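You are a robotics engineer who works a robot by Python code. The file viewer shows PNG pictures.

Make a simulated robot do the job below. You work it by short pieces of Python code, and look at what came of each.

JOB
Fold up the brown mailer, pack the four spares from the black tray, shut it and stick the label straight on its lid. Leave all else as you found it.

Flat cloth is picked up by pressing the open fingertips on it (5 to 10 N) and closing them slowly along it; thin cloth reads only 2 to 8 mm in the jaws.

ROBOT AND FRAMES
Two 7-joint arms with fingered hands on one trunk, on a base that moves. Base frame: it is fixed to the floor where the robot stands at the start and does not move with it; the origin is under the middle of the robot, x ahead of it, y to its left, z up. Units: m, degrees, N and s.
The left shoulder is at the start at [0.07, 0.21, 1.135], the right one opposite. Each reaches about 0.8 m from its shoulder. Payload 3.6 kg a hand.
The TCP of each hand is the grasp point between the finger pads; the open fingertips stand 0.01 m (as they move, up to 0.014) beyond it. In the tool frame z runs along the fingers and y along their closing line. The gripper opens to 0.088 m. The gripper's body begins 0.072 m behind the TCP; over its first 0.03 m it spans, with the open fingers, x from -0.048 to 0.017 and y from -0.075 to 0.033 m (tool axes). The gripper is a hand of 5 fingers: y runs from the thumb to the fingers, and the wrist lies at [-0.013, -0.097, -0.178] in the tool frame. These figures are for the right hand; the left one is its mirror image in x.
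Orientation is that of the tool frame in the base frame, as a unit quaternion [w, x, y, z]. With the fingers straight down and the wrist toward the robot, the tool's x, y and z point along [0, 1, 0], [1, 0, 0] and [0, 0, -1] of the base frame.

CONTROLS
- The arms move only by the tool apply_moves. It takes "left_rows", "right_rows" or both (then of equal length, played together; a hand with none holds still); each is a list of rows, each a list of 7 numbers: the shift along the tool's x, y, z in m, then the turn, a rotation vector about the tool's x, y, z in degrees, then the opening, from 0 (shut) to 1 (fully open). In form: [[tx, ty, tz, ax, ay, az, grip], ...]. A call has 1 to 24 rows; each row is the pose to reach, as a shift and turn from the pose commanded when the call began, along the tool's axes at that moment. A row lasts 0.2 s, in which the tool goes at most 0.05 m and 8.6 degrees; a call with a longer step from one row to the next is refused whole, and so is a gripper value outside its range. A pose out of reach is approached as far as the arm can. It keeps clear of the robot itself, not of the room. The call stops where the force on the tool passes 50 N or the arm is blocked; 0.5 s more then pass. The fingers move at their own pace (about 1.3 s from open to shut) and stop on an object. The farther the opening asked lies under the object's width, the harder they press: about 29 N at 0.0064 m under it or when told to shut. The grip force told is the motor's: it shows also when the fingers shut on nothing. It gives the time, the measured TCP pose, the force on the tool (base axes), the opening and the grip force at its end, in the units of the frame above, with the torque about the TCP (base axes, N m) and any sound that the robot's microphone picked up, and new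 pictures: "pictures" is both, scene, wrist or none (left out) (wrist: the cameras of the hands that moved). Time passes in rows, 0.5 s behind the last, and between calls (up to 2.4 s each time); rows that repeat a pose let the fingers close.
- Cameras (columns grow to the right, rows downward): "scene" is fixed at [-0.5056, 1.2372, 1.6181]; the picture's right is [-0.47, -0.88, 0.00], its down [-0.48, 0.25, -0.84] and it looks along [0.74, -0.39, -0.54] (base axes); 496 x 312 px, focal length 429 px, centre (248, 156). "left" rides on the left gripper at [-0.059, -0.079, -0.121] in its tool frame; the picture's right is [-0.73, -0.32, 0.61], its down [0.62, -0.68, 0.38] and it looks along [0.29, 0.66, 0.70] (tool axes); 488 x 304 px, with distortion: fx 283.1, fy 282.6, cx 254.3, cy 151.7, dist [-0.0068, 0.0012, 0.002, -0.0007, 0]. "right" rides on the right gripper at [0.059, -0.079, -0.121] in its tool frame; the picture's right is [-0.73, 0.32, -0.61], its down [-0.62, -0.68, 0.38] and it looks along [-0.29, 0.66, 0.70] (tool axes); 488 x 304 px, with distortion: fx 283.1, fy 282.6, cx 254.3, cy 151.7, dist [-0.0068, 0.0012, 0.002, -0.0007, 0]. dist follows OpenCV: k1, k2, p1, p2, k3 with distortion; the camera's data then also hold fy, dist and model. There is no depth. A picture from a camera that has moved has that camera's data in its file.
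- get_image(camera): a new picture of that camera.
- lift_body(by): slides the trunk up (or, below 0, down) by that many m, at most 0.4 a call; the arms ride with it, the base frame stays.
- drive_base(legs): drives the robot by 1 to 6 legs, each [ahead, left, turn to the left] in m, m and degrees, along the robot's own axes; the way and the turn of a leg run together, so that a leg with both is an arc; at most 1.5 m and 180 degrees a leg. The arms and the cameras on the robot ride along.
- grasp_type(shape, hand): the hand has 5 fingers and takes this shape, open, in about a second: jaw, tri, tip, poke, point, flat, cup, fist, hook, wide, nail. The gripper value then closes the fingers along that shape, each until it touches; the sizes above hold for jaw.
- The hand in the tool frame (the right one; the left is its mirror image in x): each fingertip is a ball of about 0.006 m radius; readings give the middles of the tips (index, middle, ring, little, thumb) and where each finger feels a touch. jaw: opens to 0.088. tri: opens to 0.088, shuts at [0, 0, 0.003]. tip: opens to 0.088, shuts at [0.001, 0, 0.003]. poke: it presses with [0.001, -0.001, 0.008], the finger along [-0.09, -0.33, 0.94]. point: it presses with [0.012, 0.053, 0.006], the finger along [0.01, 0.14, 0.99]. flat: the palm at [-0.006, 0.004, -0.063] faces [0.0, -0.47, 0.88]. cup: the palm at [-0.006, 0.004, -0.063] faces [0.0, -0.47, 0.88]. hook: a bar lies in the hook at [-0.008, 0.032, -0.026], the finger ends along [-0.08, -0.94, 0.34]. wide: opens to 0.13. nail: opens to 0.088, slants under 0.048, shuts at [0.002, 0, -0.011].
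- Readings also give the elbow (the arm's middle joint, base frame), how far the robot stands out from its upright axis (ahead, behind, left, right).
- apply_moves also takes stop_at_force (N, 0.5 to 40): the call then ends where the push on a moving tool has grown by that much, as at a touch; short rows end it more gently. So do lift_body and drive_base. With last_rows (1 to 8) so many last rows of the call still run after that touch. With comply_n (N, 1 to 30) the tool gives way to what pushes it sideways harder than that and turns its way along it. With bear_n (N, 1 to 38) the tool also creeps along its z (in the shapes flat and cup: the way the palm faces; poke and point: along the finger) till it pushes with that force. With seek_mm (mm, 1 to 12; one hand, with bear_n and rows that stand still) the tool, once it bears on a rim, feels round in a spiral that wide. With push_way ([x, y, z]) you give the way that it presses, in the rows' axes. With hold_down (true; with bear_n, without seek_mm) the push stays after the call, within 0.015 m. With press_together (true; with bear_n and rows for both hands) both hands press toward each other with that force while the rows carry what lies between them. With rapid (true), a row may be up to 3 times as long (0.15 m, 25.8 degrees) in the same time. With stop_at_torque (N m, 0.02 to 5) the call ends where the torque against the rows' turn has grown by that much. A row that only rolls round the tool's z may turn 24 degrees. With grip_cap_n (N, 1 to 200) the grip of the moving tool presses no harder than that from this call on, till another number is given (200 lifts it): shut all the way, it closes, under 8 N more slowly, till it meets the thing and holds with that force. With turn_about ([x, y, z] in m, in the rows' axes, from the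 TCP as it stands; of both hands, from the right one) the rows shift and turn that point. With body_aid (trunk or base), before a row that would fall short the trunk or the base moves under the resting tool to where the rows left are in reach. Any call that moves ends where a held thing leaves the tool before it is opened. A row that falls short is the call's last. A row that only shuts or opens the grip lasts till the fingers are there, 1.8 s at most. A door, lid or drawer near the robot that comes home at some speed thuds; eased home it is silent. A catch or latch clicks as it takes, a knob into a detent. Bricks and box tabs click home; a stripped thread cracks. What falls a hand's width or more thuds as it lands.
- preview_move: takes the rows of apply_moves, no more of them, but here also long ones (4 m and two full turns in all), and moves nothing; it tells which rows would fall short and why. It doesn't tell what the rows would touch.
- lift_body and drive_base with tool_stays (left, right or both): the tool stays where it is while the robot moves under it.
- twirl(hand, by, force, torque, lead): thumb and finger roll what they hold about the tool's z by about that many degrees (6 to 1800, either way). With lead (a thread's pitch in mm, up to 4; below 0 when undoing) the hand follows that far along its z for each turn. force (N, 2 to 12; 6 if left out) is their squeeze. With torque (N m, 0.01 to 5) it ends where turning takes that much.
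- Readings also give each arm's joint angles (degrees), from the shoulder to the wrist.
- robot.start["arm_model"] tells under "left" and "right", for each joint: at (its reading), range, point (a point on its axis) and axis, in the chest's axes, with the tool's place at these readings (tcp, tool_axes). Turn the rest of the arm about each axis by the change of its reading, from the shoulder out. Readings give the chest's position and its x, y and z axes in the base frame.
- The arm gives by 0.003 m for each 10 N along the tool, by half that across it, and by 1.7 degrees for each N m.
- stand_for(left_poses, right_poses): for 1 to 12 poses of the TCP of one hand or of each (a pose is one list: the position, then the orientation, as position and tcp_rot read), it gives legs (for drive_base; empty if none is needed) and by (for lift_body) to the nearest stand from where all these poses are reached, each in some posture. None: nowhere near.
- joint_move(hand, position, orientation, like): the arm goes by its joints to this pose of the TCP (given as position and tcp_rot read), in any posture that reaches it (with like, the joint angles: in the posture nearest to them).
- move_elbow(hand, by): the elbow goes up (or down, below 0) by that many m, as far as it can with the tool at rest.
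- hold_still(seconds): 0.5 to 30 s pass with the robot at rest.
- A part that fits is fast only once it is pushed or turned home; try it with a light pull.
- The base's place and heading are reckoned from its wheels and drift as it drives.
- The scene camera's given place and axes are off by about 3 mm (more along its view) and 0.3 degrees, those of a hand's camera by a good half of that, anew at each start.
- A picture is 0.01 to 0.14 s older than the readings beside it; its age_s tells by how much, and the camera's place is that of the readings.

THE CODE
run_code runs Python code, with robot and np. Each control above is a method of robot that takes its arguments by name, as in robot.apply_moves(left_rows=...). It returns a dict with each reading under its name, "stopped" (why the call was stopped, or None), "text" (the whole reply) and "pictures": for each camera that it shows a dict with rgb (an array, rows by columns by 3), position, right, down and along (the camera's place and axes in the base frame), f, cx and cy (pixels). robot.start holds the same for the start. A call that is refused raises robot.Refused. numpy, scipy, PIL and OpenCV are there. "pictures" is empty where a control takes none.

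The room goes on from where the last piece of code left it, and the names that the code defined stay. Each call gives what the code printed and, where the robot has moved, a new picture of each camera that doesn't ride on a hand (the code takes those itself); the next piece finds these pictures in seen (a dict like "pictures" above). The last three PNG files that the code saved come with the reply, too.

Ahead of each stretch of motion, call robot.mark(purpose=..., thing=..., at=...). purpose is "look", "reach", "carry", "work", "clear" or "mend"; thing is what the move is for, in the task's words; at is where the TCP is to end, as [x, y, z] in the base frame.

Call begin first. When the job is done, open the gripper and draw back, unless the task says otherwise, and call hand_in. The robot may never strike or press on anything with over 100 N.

Request:
begin()

```text
The code runs in /workdir/runs/start0.
t: 0.0
left_position: [0.3155, 0.388, 1.0418]
left_tcp_rot: [0.001, 0.707, 0.708, 0.0]
left_ft_force: [-0.5, -0.2, 1.0]
left_torque: [0.0, 0.02, 0.01]
left_grip_width: 0.0877
left_finger_force: 0.1
left_shape: jaw
left_fingertips: [[-0.0055, 0.0495, 0.0018], [0.0082, 0.0499, 0.0031], [0.0236, 0.0505, 0.0001], [0.0369, 0.0479, -0.0155], [-0.0003, -0.0493, 0.0013]]
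left_joint angles: [-66.4, 64.5, 94.8, 141.1, 87.9, -80.9, 26.0]
left_elbow: [-0.0297, 0.4975, 1.0965]
right_position: [0.5219, 0.0223, 1.0444]
right_tcp_rot: [-0.001, 0.707, 0.707, -0.001]
right_ft_force: [-0.7, 0.6, 0.1]
right_torque: [0.0, -0.02, 0.04]
right_grip_width: 0.0877
right_finger_force: 0.0
right_shape: jaw
right_fingertips: [[0.0048, 0.0492, 0.0018], [-0.0091, 0.0506, 0.0033], [-0.0228, 0.05, 0.0], [-0.0361, 0.0483, -0.0162], [-0.0004, -0.05, 0.0007]]
right_joint angles: [111.1, 17.6, -97.9, 101.4, 72.4, -80.8, 86.4]
right_elbow: [0.35, -0.2748, 1.2404]
trunk travel left (down, up): [-0.671, 0.269]
robot x, y, heading: [-0.0006, 0.0025, 0.1]
stands out: [0.585, 0.267, 0.565, 0.33]
chest position: [0.0021, 0.0019, 1.1347]
chest axes: [[1.0, 0.0, -0.0018], [0.0, 1.0, -0.0015], [0.0018, 0.0015, 1.0]]
at 0 s; pictures: scene
```

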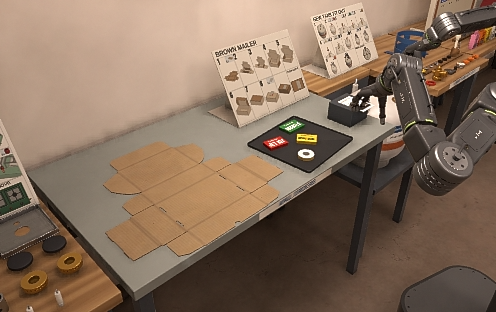

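```python
from PIL import Image
import numpy as np, json
print(robot.start.keys())
def save(p,name,s=2):
    im=Image.fromarray(p['rgb']); im=im.resize((im.width*s,im.height*s),Image.LANCZOS); im.save(name)
P={}
for c in ['scene','left','right']:
    r=robot.get_image(camera=c)
    p=r['pictures'][c]; P[c]=p
    print(c,{k:v for k,v in p.items() if k!='rgb'})
    save(p,c+'.png',3 if c=='scene' else 2)
print(r['text'])
print(robot.start['arm_model'])
```

```text
dict_keys(['stopped', 'text', 't', 'left_position', 'left_tcp_rot', 'left_ft_force', 'left_torque', 'left_grip_width', 'left_finger_force', 'left_shape', 'left_fingertips', 'left_joint angles', 'left_elbow', 'right_position', 'right_tcp_rot', 'right_ft_force', 'right_torque', 'right_grip_width', 'right_finger_force', 'right_shape', 'right_fingertips', 'right_joint angles', 'right_elbow', 'trunk travel left (down, up)', 'robot x, y, heading', 'stands out', 'chest position', 'chest axes', 'pictures', 'arm_model'])
scene {'position': array([-0.5056,  1.2372,  1.6181]), 'right': array([-0.4667, -0.8844,  0.    ]), 'down': array([-0.4767,  0.2515, -0.8423]), 'along': array([ 0.7449, -0.3931, -0.539 ]), 'f': 428.6, 'cx': 248.0, 'cy': 156.0, 'age_s': 0.096}
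left {'position': array([0.2362, 0.3306, 1.1628]), 'right': array([-0.3238, -0.7254, -0.6074]), 'down': array([-0.681 ,  0.6243, -0.3826]), 'along': array([ 0.6568,  0.2897, -0.6962]), 'f': 283.1, 'cx': 254.3, 'cy': 151.7, 'fy': 282.6, 'dist': array([-0.0068,  0.0012,  0.002 , -0.0007,  0.    ]), 'model': 'radial', 'age_s': 0.088}
right {'position': array([0.4407, 0.0811, 1.165 ]), 'right': array([ 0.3229, -0.7253,  0.608 ]), 'down': array([-0.6818, -0.6238, -0.3821]), 'along': array([ 0.6565, -0.2911, -0.6959]), 'f': 283.1, 'cx': 254.3, 'cy': 151.7, 'fy': 282.6, 'dist': array([-0.0068,  0.0012,  0.002 , -0.0007,  0.    ]), 'model': 'radial', 'age_s': 0.098}
taken
{'left': {'at': [-66.4, 64.53, 94.83, 141.06, 87.89, -80.89, 26.0], 'range': [[-66.0, 170.0], [-23.0, 147.0], [-147.0, 147.0], [2.0, 144.0], [-164.0, 164.0], [-81.0, 81.0], [-172.0, 172.0]], 'point': [[0.0679, 0.1407, 0.0005], [0.0679, 0.2086, 0.0006], [0.0317, 0.2918, -0.0152], [-0.0298, 0.4981, -0.0393], [0.0556, 0.4839, 0.0057], [0.2146, 0.3981, 0.0868], [0.2478, 0.3981, 0.043]], 'axis': [[0.0, -1.0, -0.0015], [0.4021, 0.0013, -0.9156], [0.3937, -0.9031, 0.1716], [0.4703, 0.0375, -0.8817], [-0.8026, 0.4336, -0.4096], [-0.3493, -0.8984, -0.2663], [-0.6044, -0.0011, 0.7967]], 'slides': [False, False, False, False, False, False, False], 'tcp': [0.312, 0.3857, -0.0907], 'tool_axes': [[0.0002, 1.0, 0.0016], [1.0, -0.0002, 0.0033], [0.0033, 0.0016, -1.0]]}, 'right': {'at': [111.09, 17.56, -97.94, 101.42, 72.35, -80.84, 86.36], 'range': [[-66.0, 170.0], [-23.0, 147.0], [-147.0, 147.0], [2.0, 144.0], [-164.0, 164.0], [-81.0, 81.0], [-172.0, 172.0]], 'point': [[0.0679, -0.144, 0.0001], [0.0679, -0.2119, 0.0], [0.1498, -0.2397, 0.0316], [0.3502, -0.2771, 0.105], [0.3911, -0.1885, 0.1066], [0.42, 0.0067, 0.0894], [0.4532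, 0.0067, 0.0455]], 'axis': [[0.0, -1.0, -0.0015], [0.3616, 0.0014, -0.9323], [0.8889, -0.3021, 0.3443], [-0.3193, 0.1303, 0.9387], [0.146, 0.9854, -0.0871], [0.7955, -0.0646, 0.6026], [0.6039, 0.0015, -0.7971]], 'slides': [False, False, False, False, False, False, False], 'tcp': [0.5173, 0.0196, -0.0882], 'tool_axes': [[0.0, 1.0, 0.0019], [1.0, 0.0, 0.0026], [0.0026, 0.0019, -1.0]]}}
at 0 s; pictures: scene.png, left.png, right.png
```

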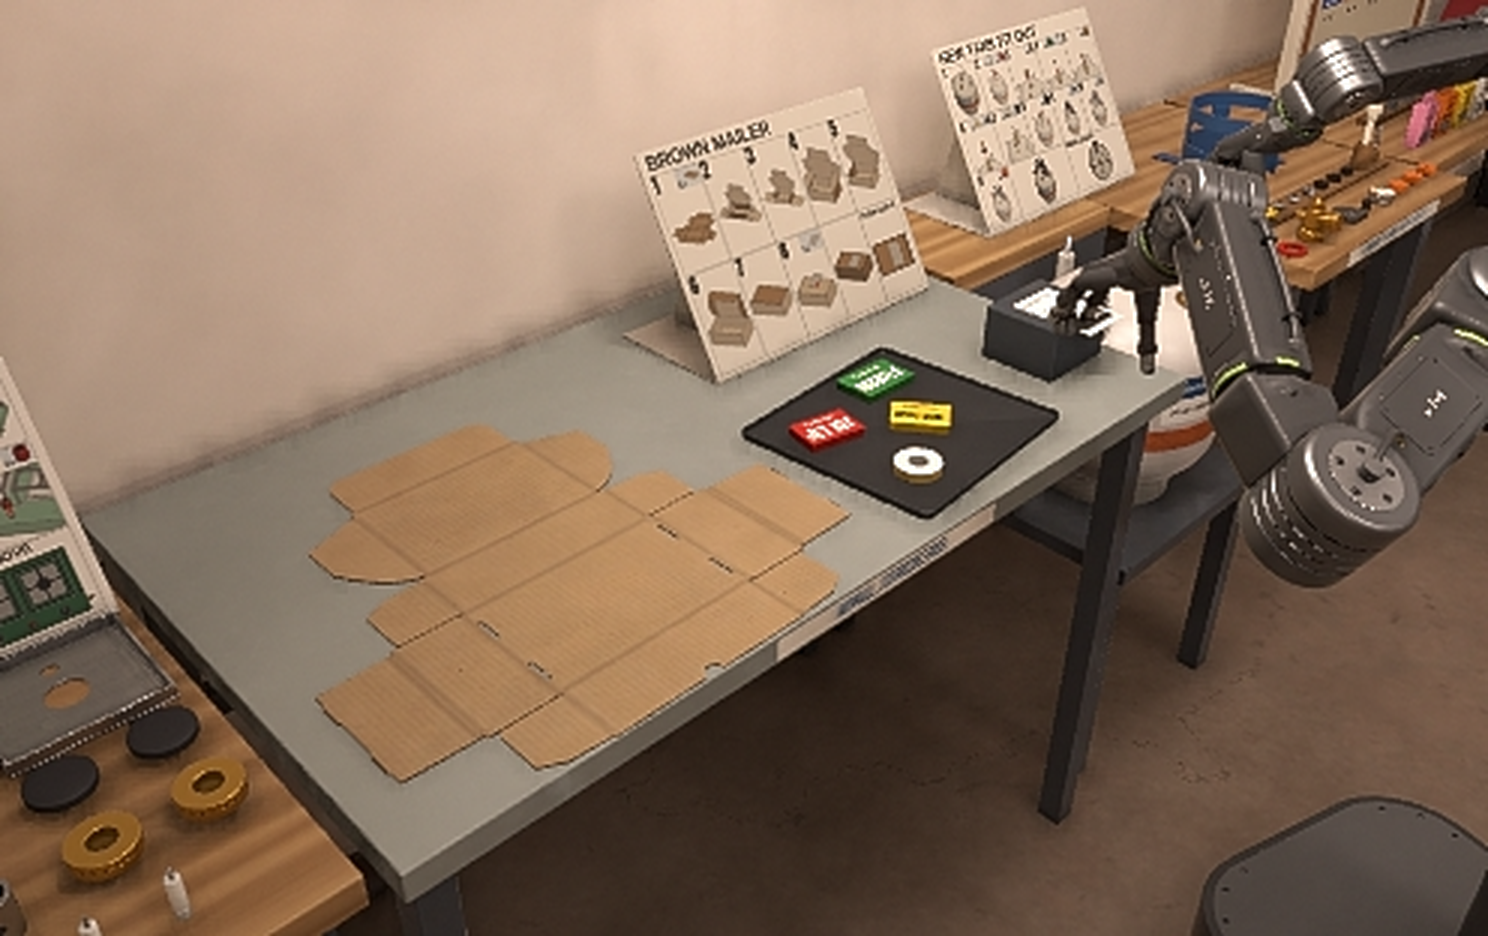

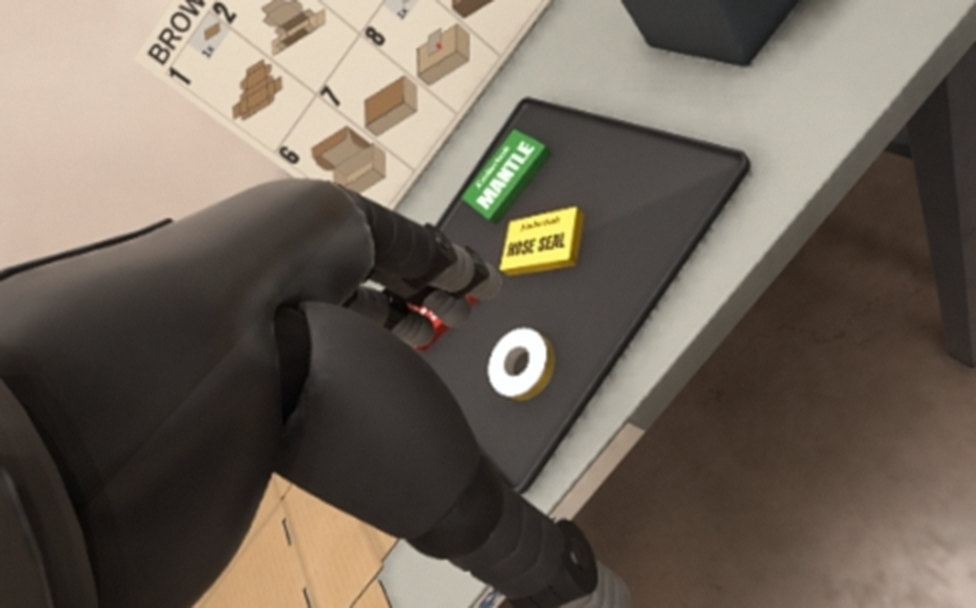

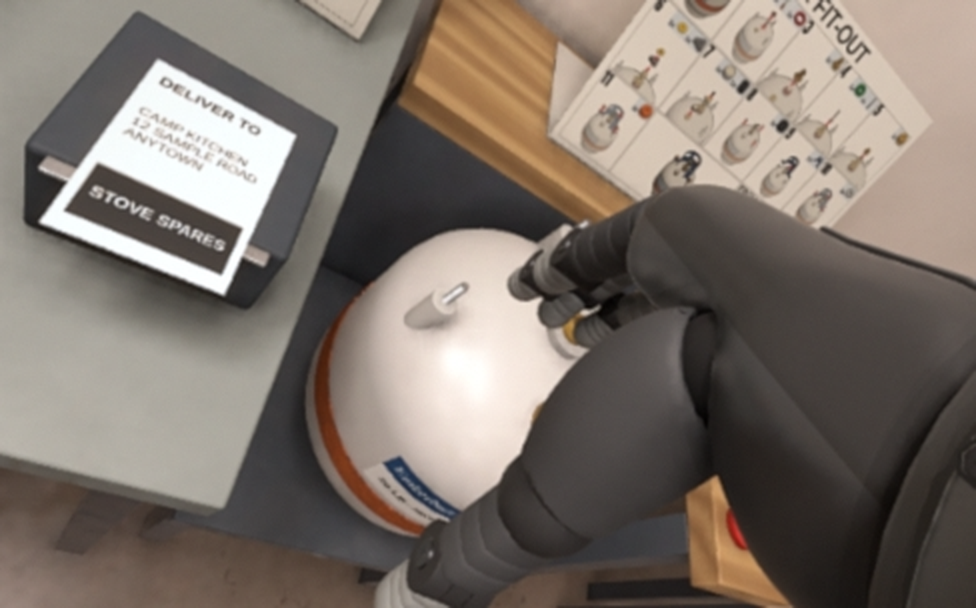

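```python
import cv2
def ray(p,u,v):
    if 'dist' in p:
        K=np.array([[p['f'],0,p['cx']],[0,p['fy'],p['cy']],[0,0,1.]])
        x,y=cv2.undistortPoints(np.array([[[u,v]]],float),K,np.array(p['dist']))[0,0]
    else:
        x=(u-p['cx'])/p['f']; y=(v-p['cy'])/p['f']
    d=np.array(p['along'])+x*np.array(p['right'])+y*np.array(p['down'])
    return np.array(p['position']),d/np.linalg.norm(d)
def onz(p,u,v,z):
    o,d=ray(p,u,v); return o+d*(z-o[2])/d[2]
def proj(p,X):
    X=np.atleast_2d(X)-np.array(p['position'])
    x=X@p['right']/(X@p['along']); y=X@p['down']/(X@p['along'])
    if 'dist' in p:
        k1,k2,p1,p2,k3=p['dist']; r2=x*x+y*y
        x,y=x*(1+k1*r2+k2*r2*r2)+2*p1*x*y+p2*(r2+2*x*x), y*(1+k1*r2+k2*r2*r2)+p1*(r2+2*y*y)+2*p2*x*y
    return np.stack([p['cx']+p['f']*x,p['cy']+p.get('fy',p['f'])*y],1)
def tri(obs):
    A=np.zeros((3,3));b=np.zeros(3);R=[]
    for p,u,v in obs:
        o,d=ray(p,u,v);M=np.eye(3)-np.outer(d,d);A+=M;b+=M@o;R.append((o,M))
    X=np.linalg.solve(A,b)
    return X,[round(float(np.linalg.norm(M@(X-o))),4) for o,M in R]
def crop(p,box,name,s=6):
    im=Image.fromarray(p['rgb']).crop(box); im=im.resize((im.width*s,im.height*s),Image.BICUBIC); im.save(name)
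S=P['scene'];L=P['left'];Rr=P['right']
def s3(u,v): return (S,u/3-0.5,v/3-0.5)
def l2(u,v): return (L,u/2-0.5,v/2-0.5)
def r2(u,v): return (Rr,u/2-0.5,v/2-0.5)
print('tape',tri([s3(918,461),l2(517,361)]))
print('tray far right',tri([s3(884,349),l2(527,99)]))
print('tray near right',tri([s3(1058,414),l2(748,158)]))
print('tray near left',tri([s3(928,516),l2(524,491)]))
print('disp corner',tri([s3(1050,380),l2(748,65)]))
print('table corner',tri([s3(1190,380),r2(226,508)]))
crop(S,(205,22,315,132),'card.png',10)
crop(L,(60,0,290,115),'cardL.png',6)
crop(S,(95,130,295,270),'blank.png',7)
```

```text
tape (array([0.49790126, 0.48365624, 0.83416207]), [0.0025, 0.0025])
tray far right (array([0.76843325, 0.3542049 , 0.82294604]), [0.002, 0.002])
tray near right (array([0.51861742, 0.260351  , 0.82363137]), [0.0044, 0.0044])
tray near left (array([0.41216503, 0.52659562, 0.82314814]), [0.0039, 0.0039])
disp corner (array([0.59766024, 0.20712109, 0.8177119 ]), [0.0056, 0.0056])
table corner (array([0.52135371, 0.03713578, 0.81488768]), [0.0048, 0.0048])
at 0 s; pictures: card.png, cardL.png, blank.png
```

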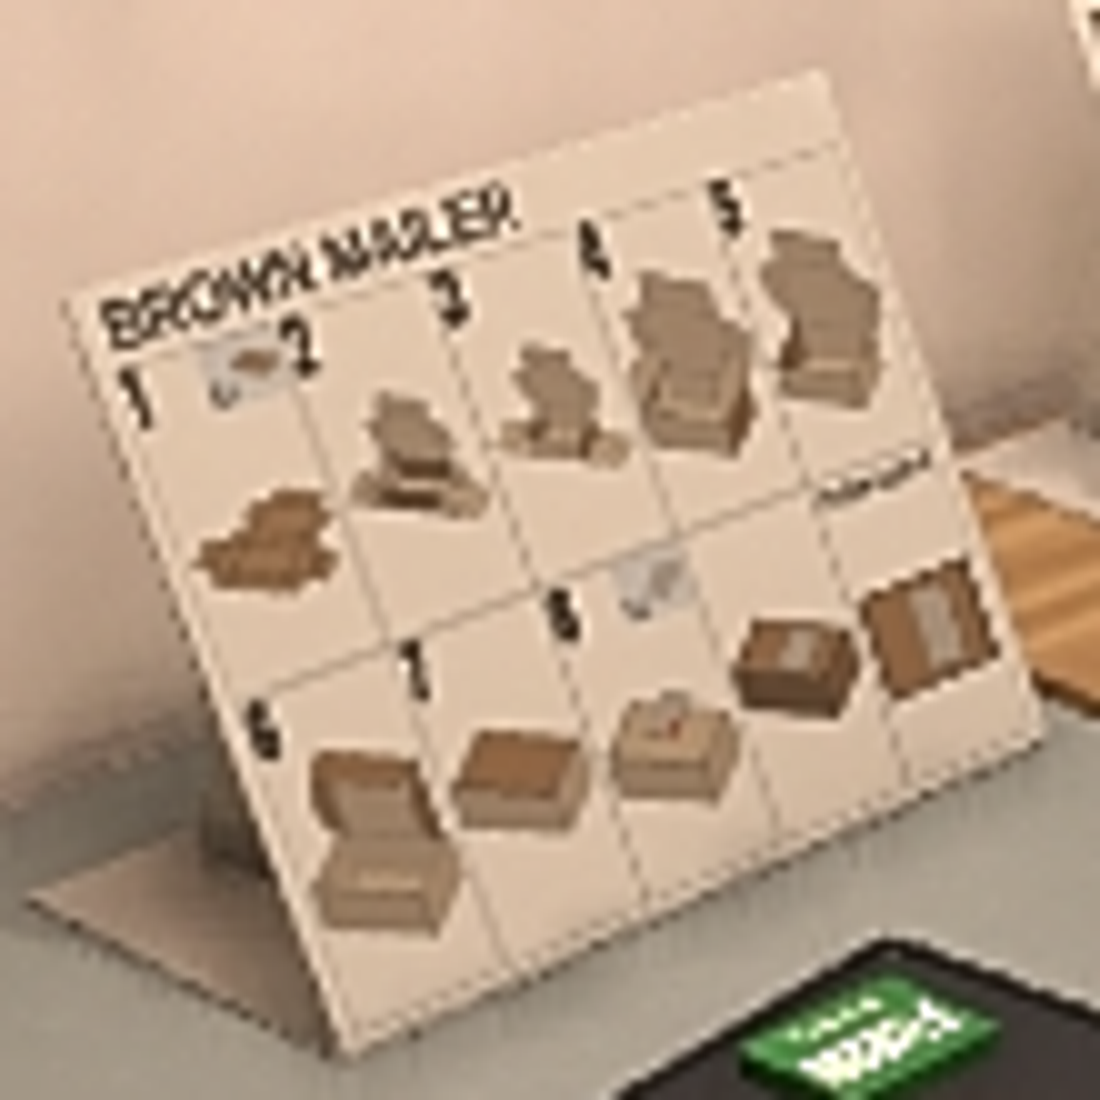

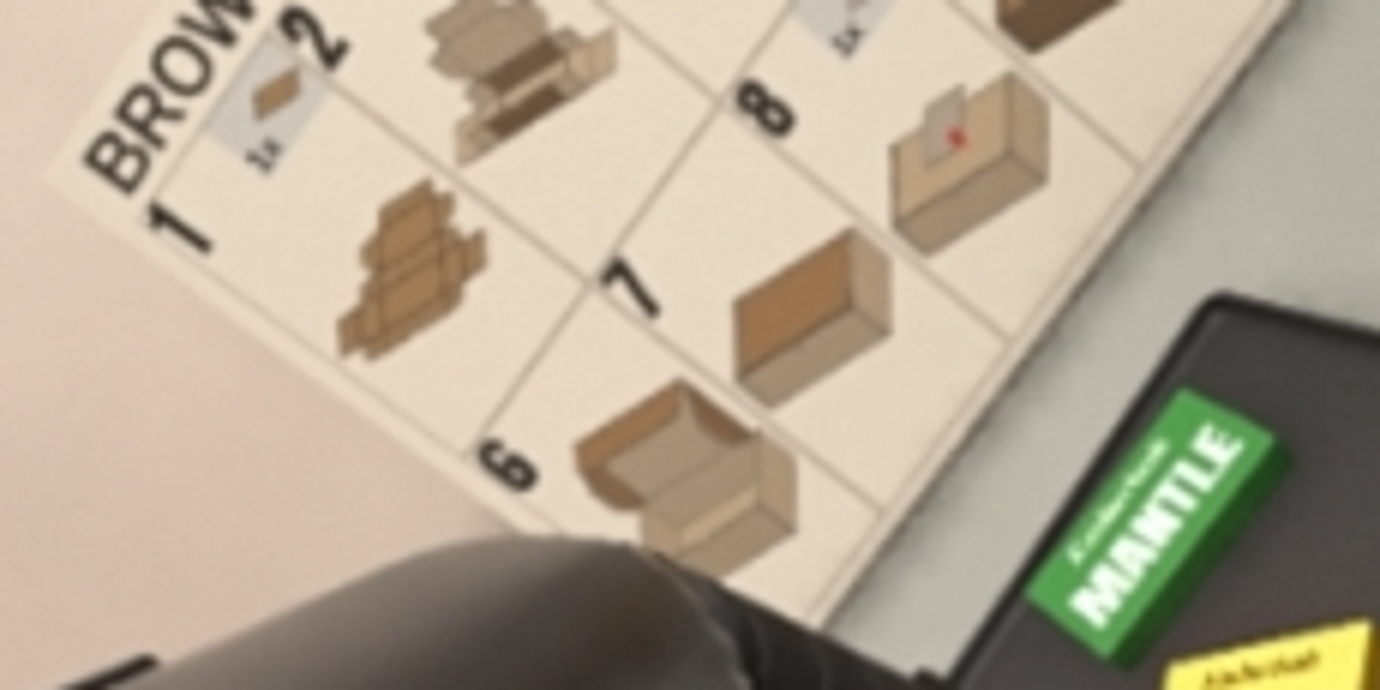

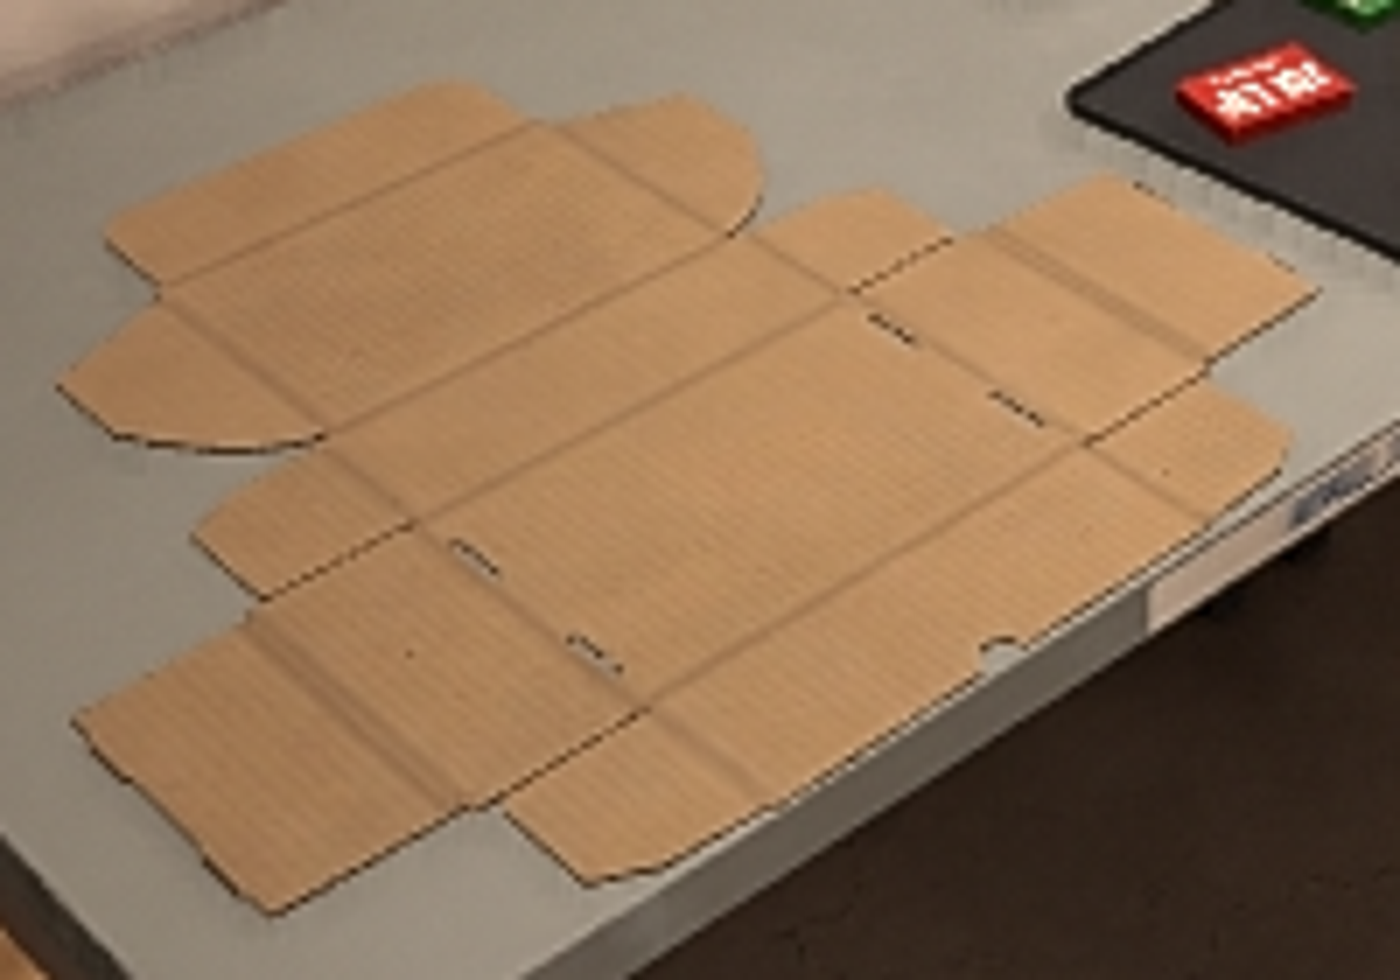

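```python
def avg(cam,n=6):
    ps=[robot.get_image(camera=cam)['pictures'][cam] for i in range(n)]
    p=dict(ps[-1]); p['rgb']=np.mean([q['rgb'].astype(float) for q in ps],0).round().astype(np.uint8); return p
S=avg('scene',8)
def ortho(p,z,org,ang,ur,vr,res=0.001,grid=0.05,name='ortho.png'):
    # local a (ahead) up in image, b (left) to left in image
    a=np.arange(ur[1],ur[0],-res); b=np.arange(vr[1],vr[0],-res)
    A,B=np.meshgrid(a,b,indexing='ij'); c,s=np.cos(np.radians(ang)),np.sin(np.radians(ang))
    X=np.stack([org[0]+A*c-B*s,org[1]+A*s+B*c,np.full(A.shape,z)],-1).reshape(-1,3)
    uv=proj(p,X).reshape(A.shape+(2,)).astype(np.float32)
    im=cv2.remap(p['rgb'],uv[...,0],uv[...,1],cv2.INTER_CUBIC)
    if grid:
        for g in np.arange(np.ceil(ur[0]/grid),ur[1]/grid+1e-6)*grid:
            y=int(round((ur[1]-g)/res)); cv2.line(im,(0,y),(12,y),(0,255,255),1); cv2.putText(im,'%.2f'%g,(14,y+4),0,0.4,(0,255,255),1)
            for h in np.arange(np.ceil(vr[0]/grid),vr[1]/grid+1e-6)*grid:
                cv2.circle(im,(int(round((vr[1]-h)/res)),y),1,(0,0,255),-1)
        for h in np.arange(np.ceil(vr[0]/grid),vr[1]/grid+1e-6)*grid:
            x=int(round((vr[1]-h)/res)); cv2.line(im,(x,0),(x,12),(0,255,255),1); cv2.putText(im,'%.2f'%h,(x-16,26),0,0.4,(0,255,255),1)
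    Image.fromarray(im).save(name); return im
ortho(S,0.817,(0,0),0,(0.1,1.1),(-0.1,1.5),res=0.00125,grid=0.1);
def bl(u,v,z=0.818): return onz(S,95+u/7-0.5,130+v/7-0.5,z)
for n,uv in dict(FL=(648,708),FR=(1083,443),BL=(414,524),BR=(848,293),lidL=(328,436),lidR=(742,233),lid2L=(160,297),lid2R=(542,122)).items(): print(n,bl(*uv).round(4))
print(onz(S,405/3,876/3,.815),onz(S,1190/3,378/3,.815),onz(S,85/3,512/3,.815))
```

```text
FL [0.3441 0.9763 0.818 ]
FR [0.4141 0.7477 0.818 ]
BL [0.4962 1.0226 0.818 ]
BR [0.567  0.7911 0.818 ]
lidL [0.5727 1.0375 0.818 ]
lidR [0.6374 0.8155 0.818 ]
lid2L [0.7142 1.077  0.818 ]
lid2R [0.7806 0.8665 0.818 ]
[0.20826273 1.1573905  0.815     ] [0.52559613 0.03688717 0.815     ] [0.86317929 1.33447918 0.815     ]
at 0 s; pictures: ortho.png
```

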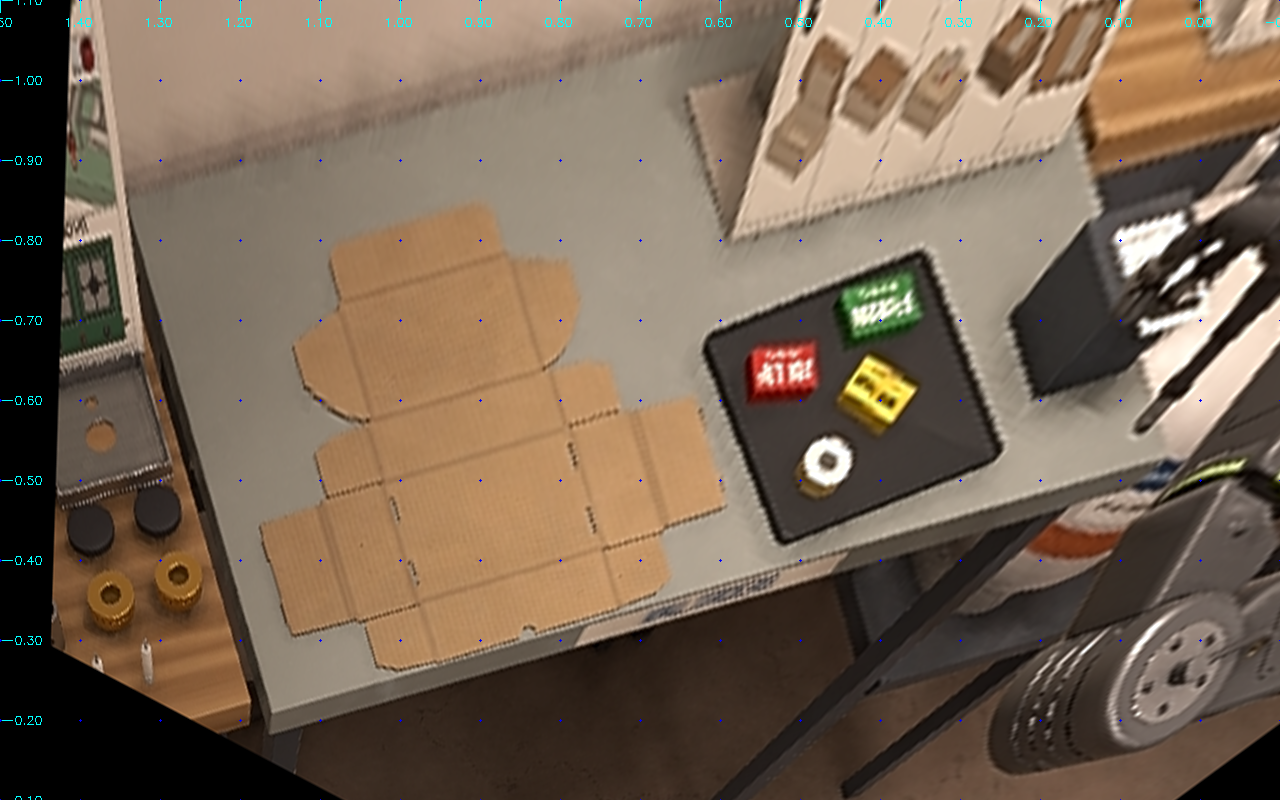

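```python
C0=np.array([0.4553,0.8845]);A0=17.0
ortho(S,0.818,C0,A0,(-0.2,0.44),(-0.34,0.34),res=0.0005,grid=0.05);
```

```text
at 0 s; pictures: ortho.png
```

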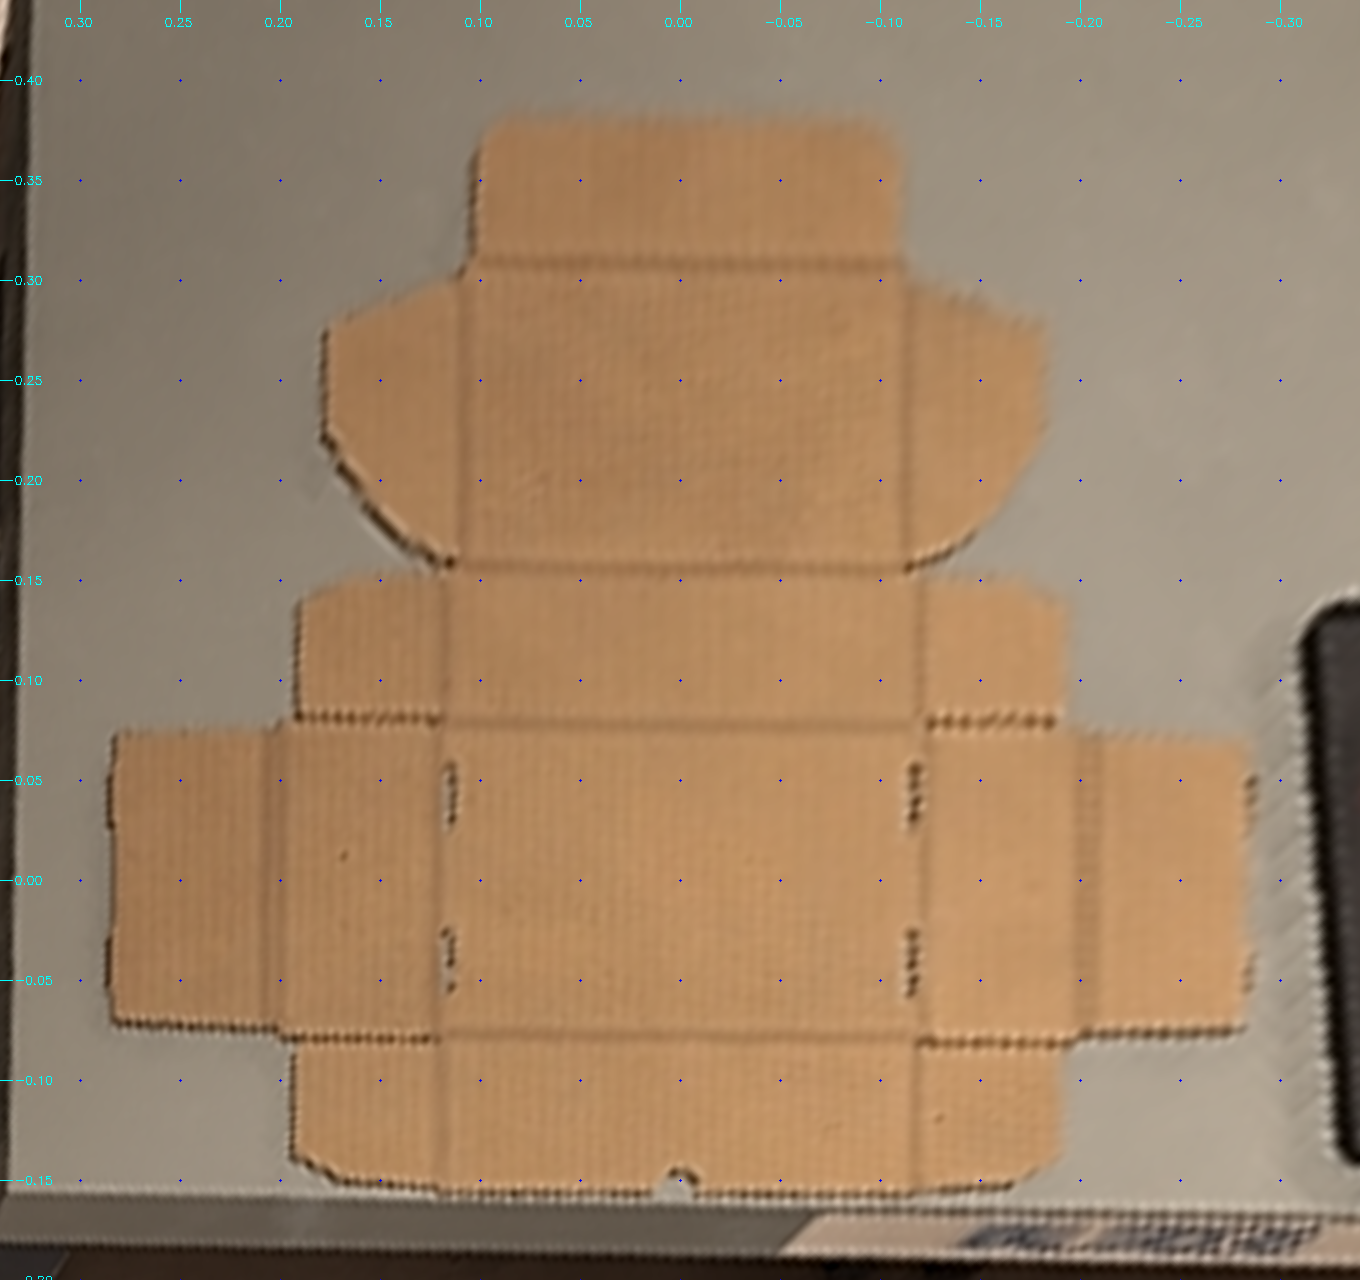

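```python
from scipy.spatial.transform import Rotation as Rot, Slerp
from scipy.optimize import least_squares
AM=robot.start['arm_model']
def q2R(q): return Rot.from_quat([q[1],q[2],q[3],q[0]]).as_matrix()
def R2q(R): x,y,z,w=Rot.from_matrix(R).as_quat(); return [w,x,y,z]
def fk(h,q,pts=False):
    m=AM[h]; R=np.eye(3); t=np.zeros(3); PP=[]
    for i in range(7):
        a=np.array(m['axis'][i]);a/=np.linalg.norm(a); p=np.array(m['point'][i])
        PP.append(R@p+t)
        Ri=Rot.from_rotvec(a*np.radians(q[i]-m['at'][i])).as_matrix()
        t=t+R@(p-Ri@p); R=R@Ri
    T=R@np.array(m['tcp'])+t; RT=R@np.array(m['tool_axes']).T
    return (T,RT,np.array(PP)) if pts else (T,RT)
for h in ['left','right']:
    T,RT,PP=fk(h,AM[h]['at'],True); print(h,np.linalg.norm(PP[3]-PP[1]),np.linalg.norm(PP[5]-PP[3]),(PP[5:]-T)@RT)
st=robot.start
# overlay fingertips on hand cameras
for h in ['left','right']:
    p=P[h]; R=q2R(st[h+'_tcp_rot']); X=np.array(st[h+'_position'])+np.array(st[h+'_fingertips'])@R.T
    im=cv2.resize(p['rgb'],None,fx=3,fy=3,interpolation=cv2.INTER_CUBIC)
    im=np.clip((im/255.)**0.6*255,0,255).astype(np.uint8)
    for x,uv in zip(X,proj(p,X)):
        r=0.006*283/np.dot(x-p['position'],p['along'])*3
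        cv2.circle(im,tuple(int(k) for k in (uv+0.5)*3),int(r),(255,0,0),1)
    Image.fromarray(im).save(h+'.png')
crop(S,(335,45,425,135),'handS.png',11)
for z in (0.2,0.3): print([onz(S,u/3,v/3,z).round(3) for u,v in [(1205,890),(1230,850),(1350,800),(1420,800),(1487,850)]])
```

```text
left 0.3081356032658349 0.29263043245704984 [[ 0.01266452 -0.09681673 -0.17780158]
 [ 0.01260108 -0.06376127 -0.13389202]]
right 0.3081709428223238 0.29267360659957026 [[-0.01256256 -0.09683824 -0.17787749]
 [-0.01264597 -0.06375238 -0.13389117]]
[array([0.227, 0.146, 0.2  ]), array([0.261, 0.065, 0.2  ]), array([ 0.248, -0.159,  0.2  ]), array([ 0.2 , -0.25,  0.2 ]), array([ 0.094, -0.253,  0.2  ])]
[array([0.175, 0.223, 0.3  ]), array([0.207, 0.147, 0.3  ]), array([ 0.195, -0.061,  0.3  ]), array([ 0.15 , -0.145,  0.3  ]), array([ 0.052, -0.148,  0.3  ])]
at 0 s; pictures: left.png, right.png, handS.png
```

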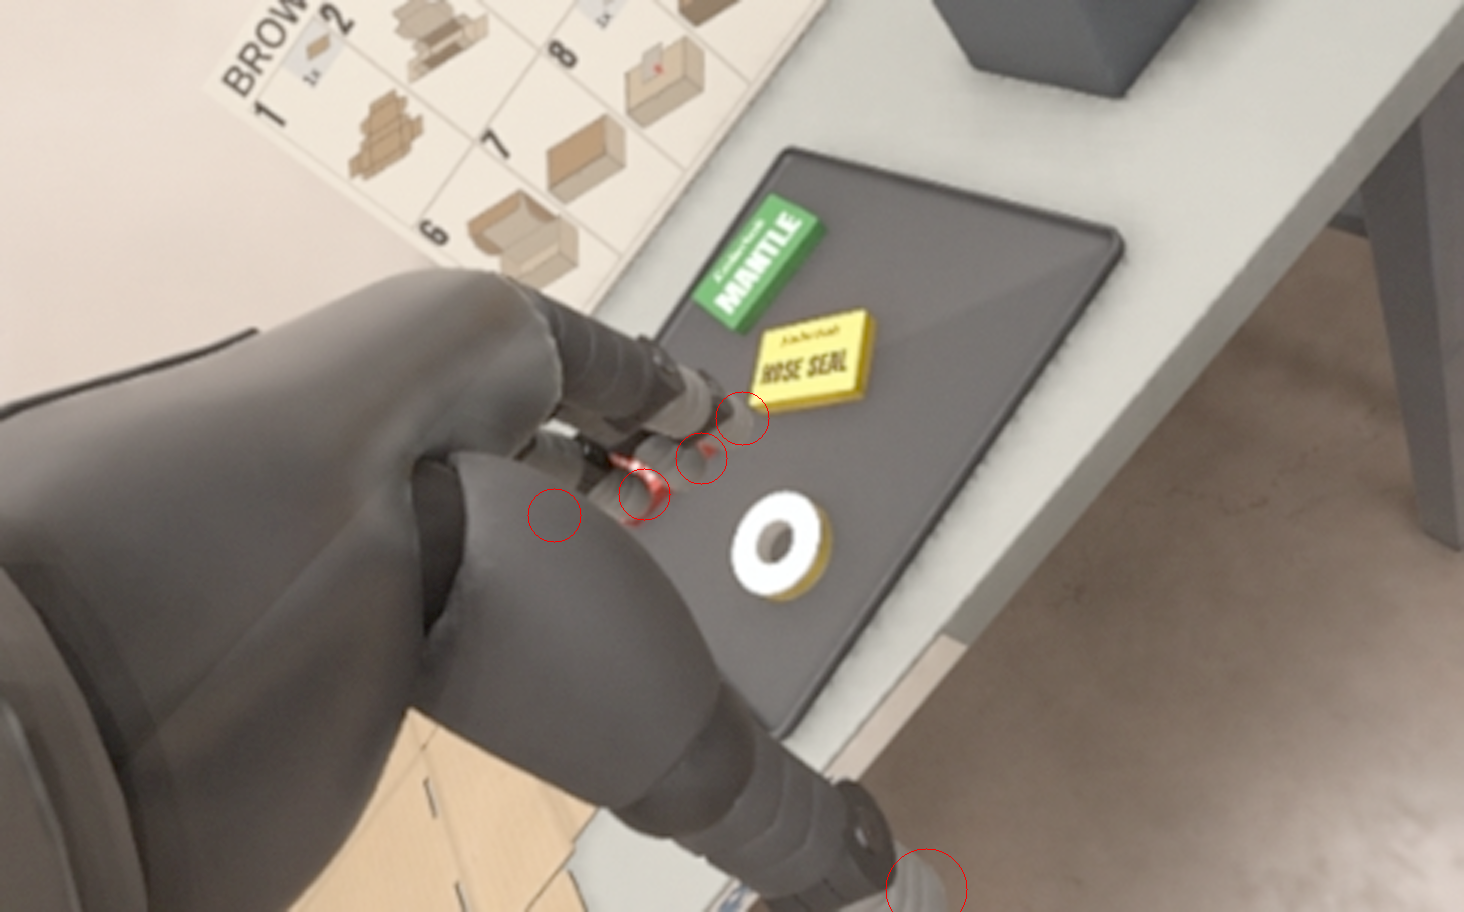

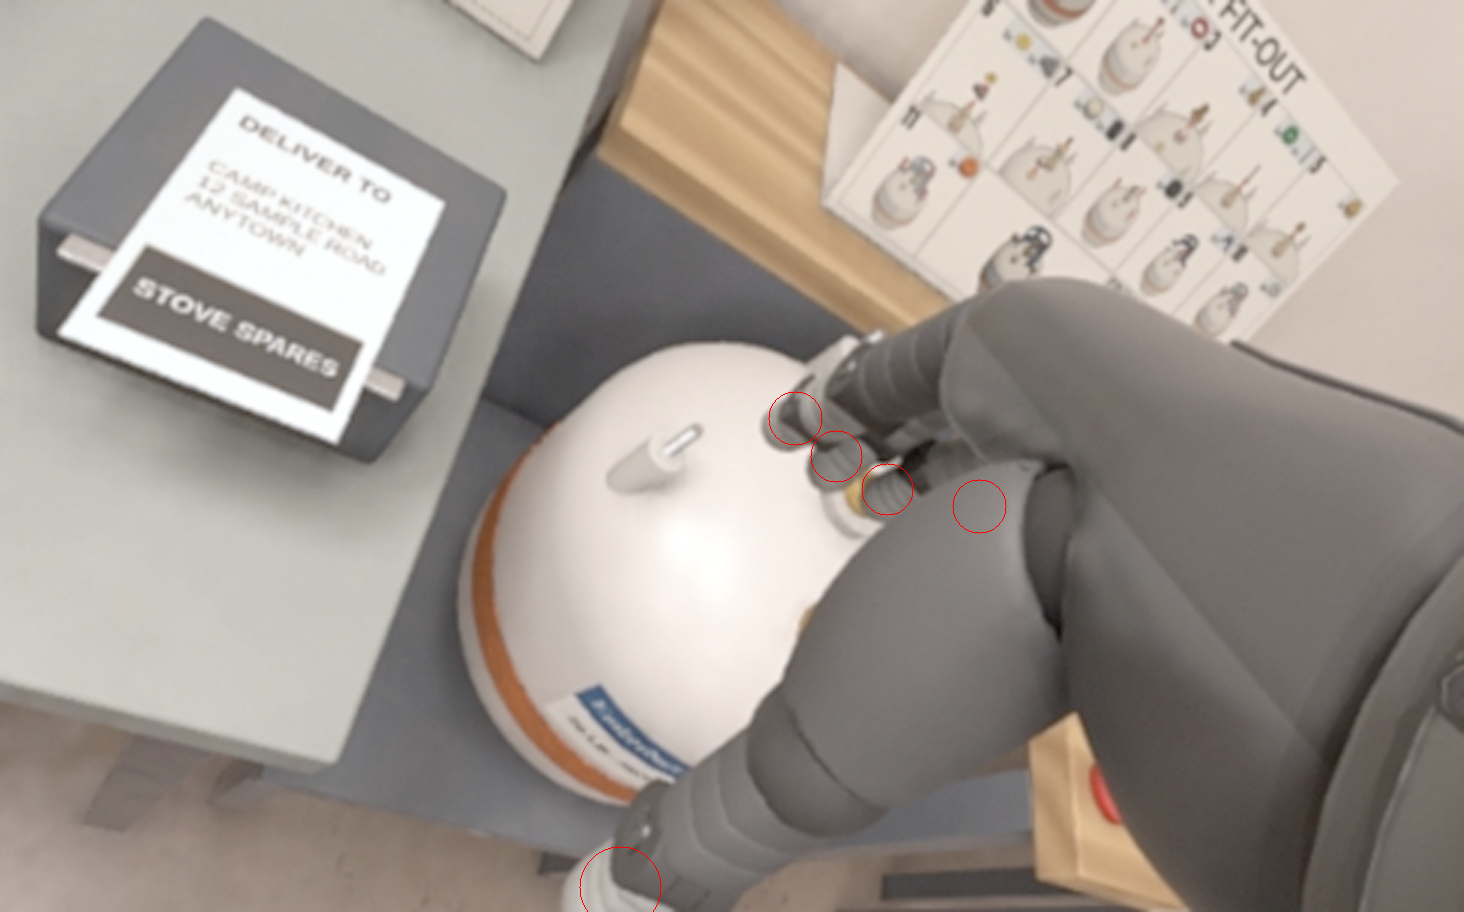

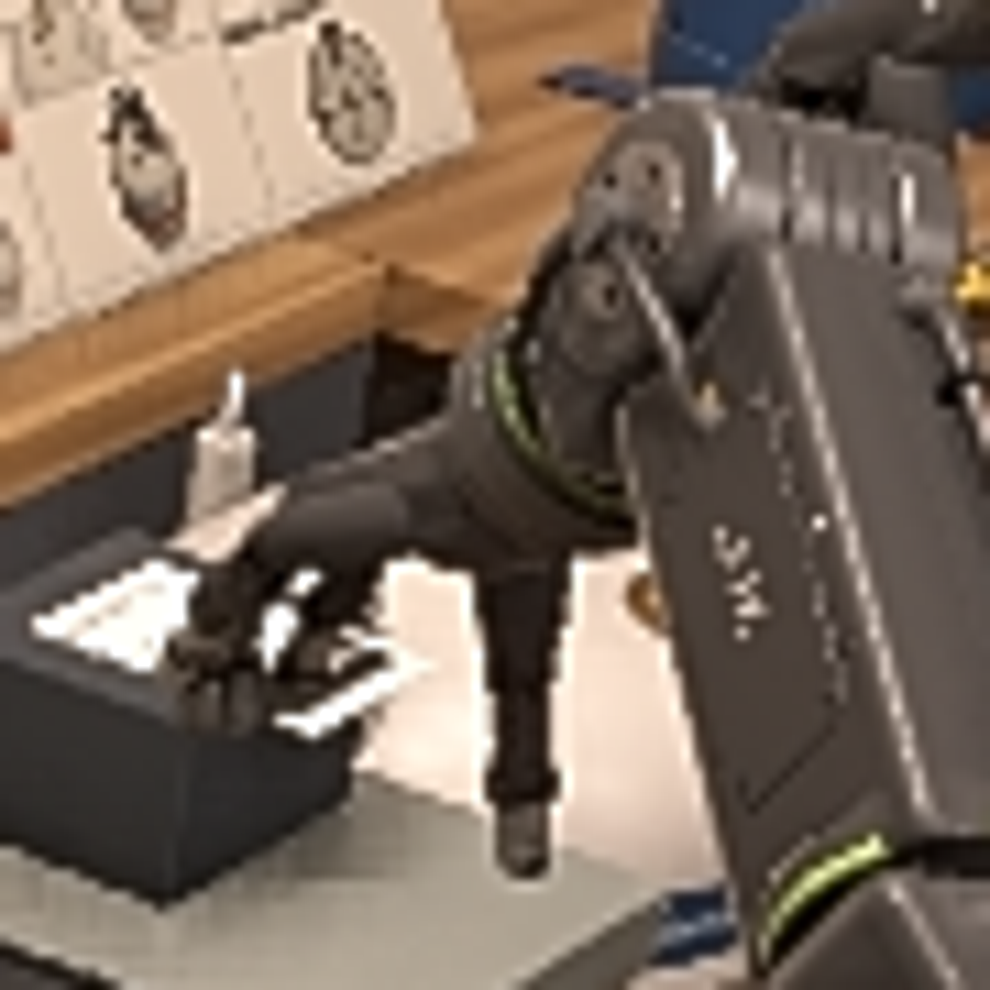

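```python
def slice_view(p,org,e1,e2,r1,r2,res=0.0004,grid=0.02,name='slice.png',gam=0.6,marks=None):
    # e1 -> right, e2 -> up
    a=np.arange(r1[0],r1[1],res); b=np.arange(r2[1],r2[0],-res)
    B,A=np.meshgrid(b,a,indexing='ij')
    X=(np.array(org)+A[...,None]*np.array(e1)+B[...,None]*np.array(e2)).reshape(-1,3)
    uv=proj(p,X).reshape(A.shape+(2,)).astype(np.float32)
    im=cv2.remap(p['rgb'],uv[...,0],uv[...,1],cv2.INTER_CUBIC)
    im=np.clip((im/255.)**gam*255,0,255).astype(np.uint8)
    for g in np.arange(np.ceil(r2[0]/grid),r2[1]/grid+1e-6)*grid:
        y=int(round((r2[1]-g)/res)); cv2.putText(im,'%.2f'%g,(2,y+4),0,0.4,(0,255,255),1)
        for h in np.arange(np.ceil(r1[0]/grid),r1[1]/grid+1e-6)*grid:
            cv2.circle(im,(int(round((h-r1[0])/res)),y),1,(0,0,255),-1)
    for h in np.arange(np.ceil(r1[0]/grid),r1[1]/grid+1e-6)*grid:
        cv2.putText(im,'%.2f'%h,(int(round((h-r1[0])/res))-16,14),0,0.4,(0,255,255),1)
    for m in (marks or []): cv2.circle(im,(int((m[0]-r1[0])/res),int((r2[1]-m[1])/res)),int(0.006/res),(255,0,0),1)
    Image.fromarray(im).save(name)
R=q2R(st['left_tcp_rot'])
slice_view(S,np.array(st['left_position'])+R[:,0]*0.005,R[:,1],-R[:,2],(-0.2,0.12),(-0.04,0.26),res=0.0003,marks=[(0.05,-0.002),(-0.05,-0.001),(-0.097,0.178)])
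```

```text
at 0 s; pictures: slice.png
```

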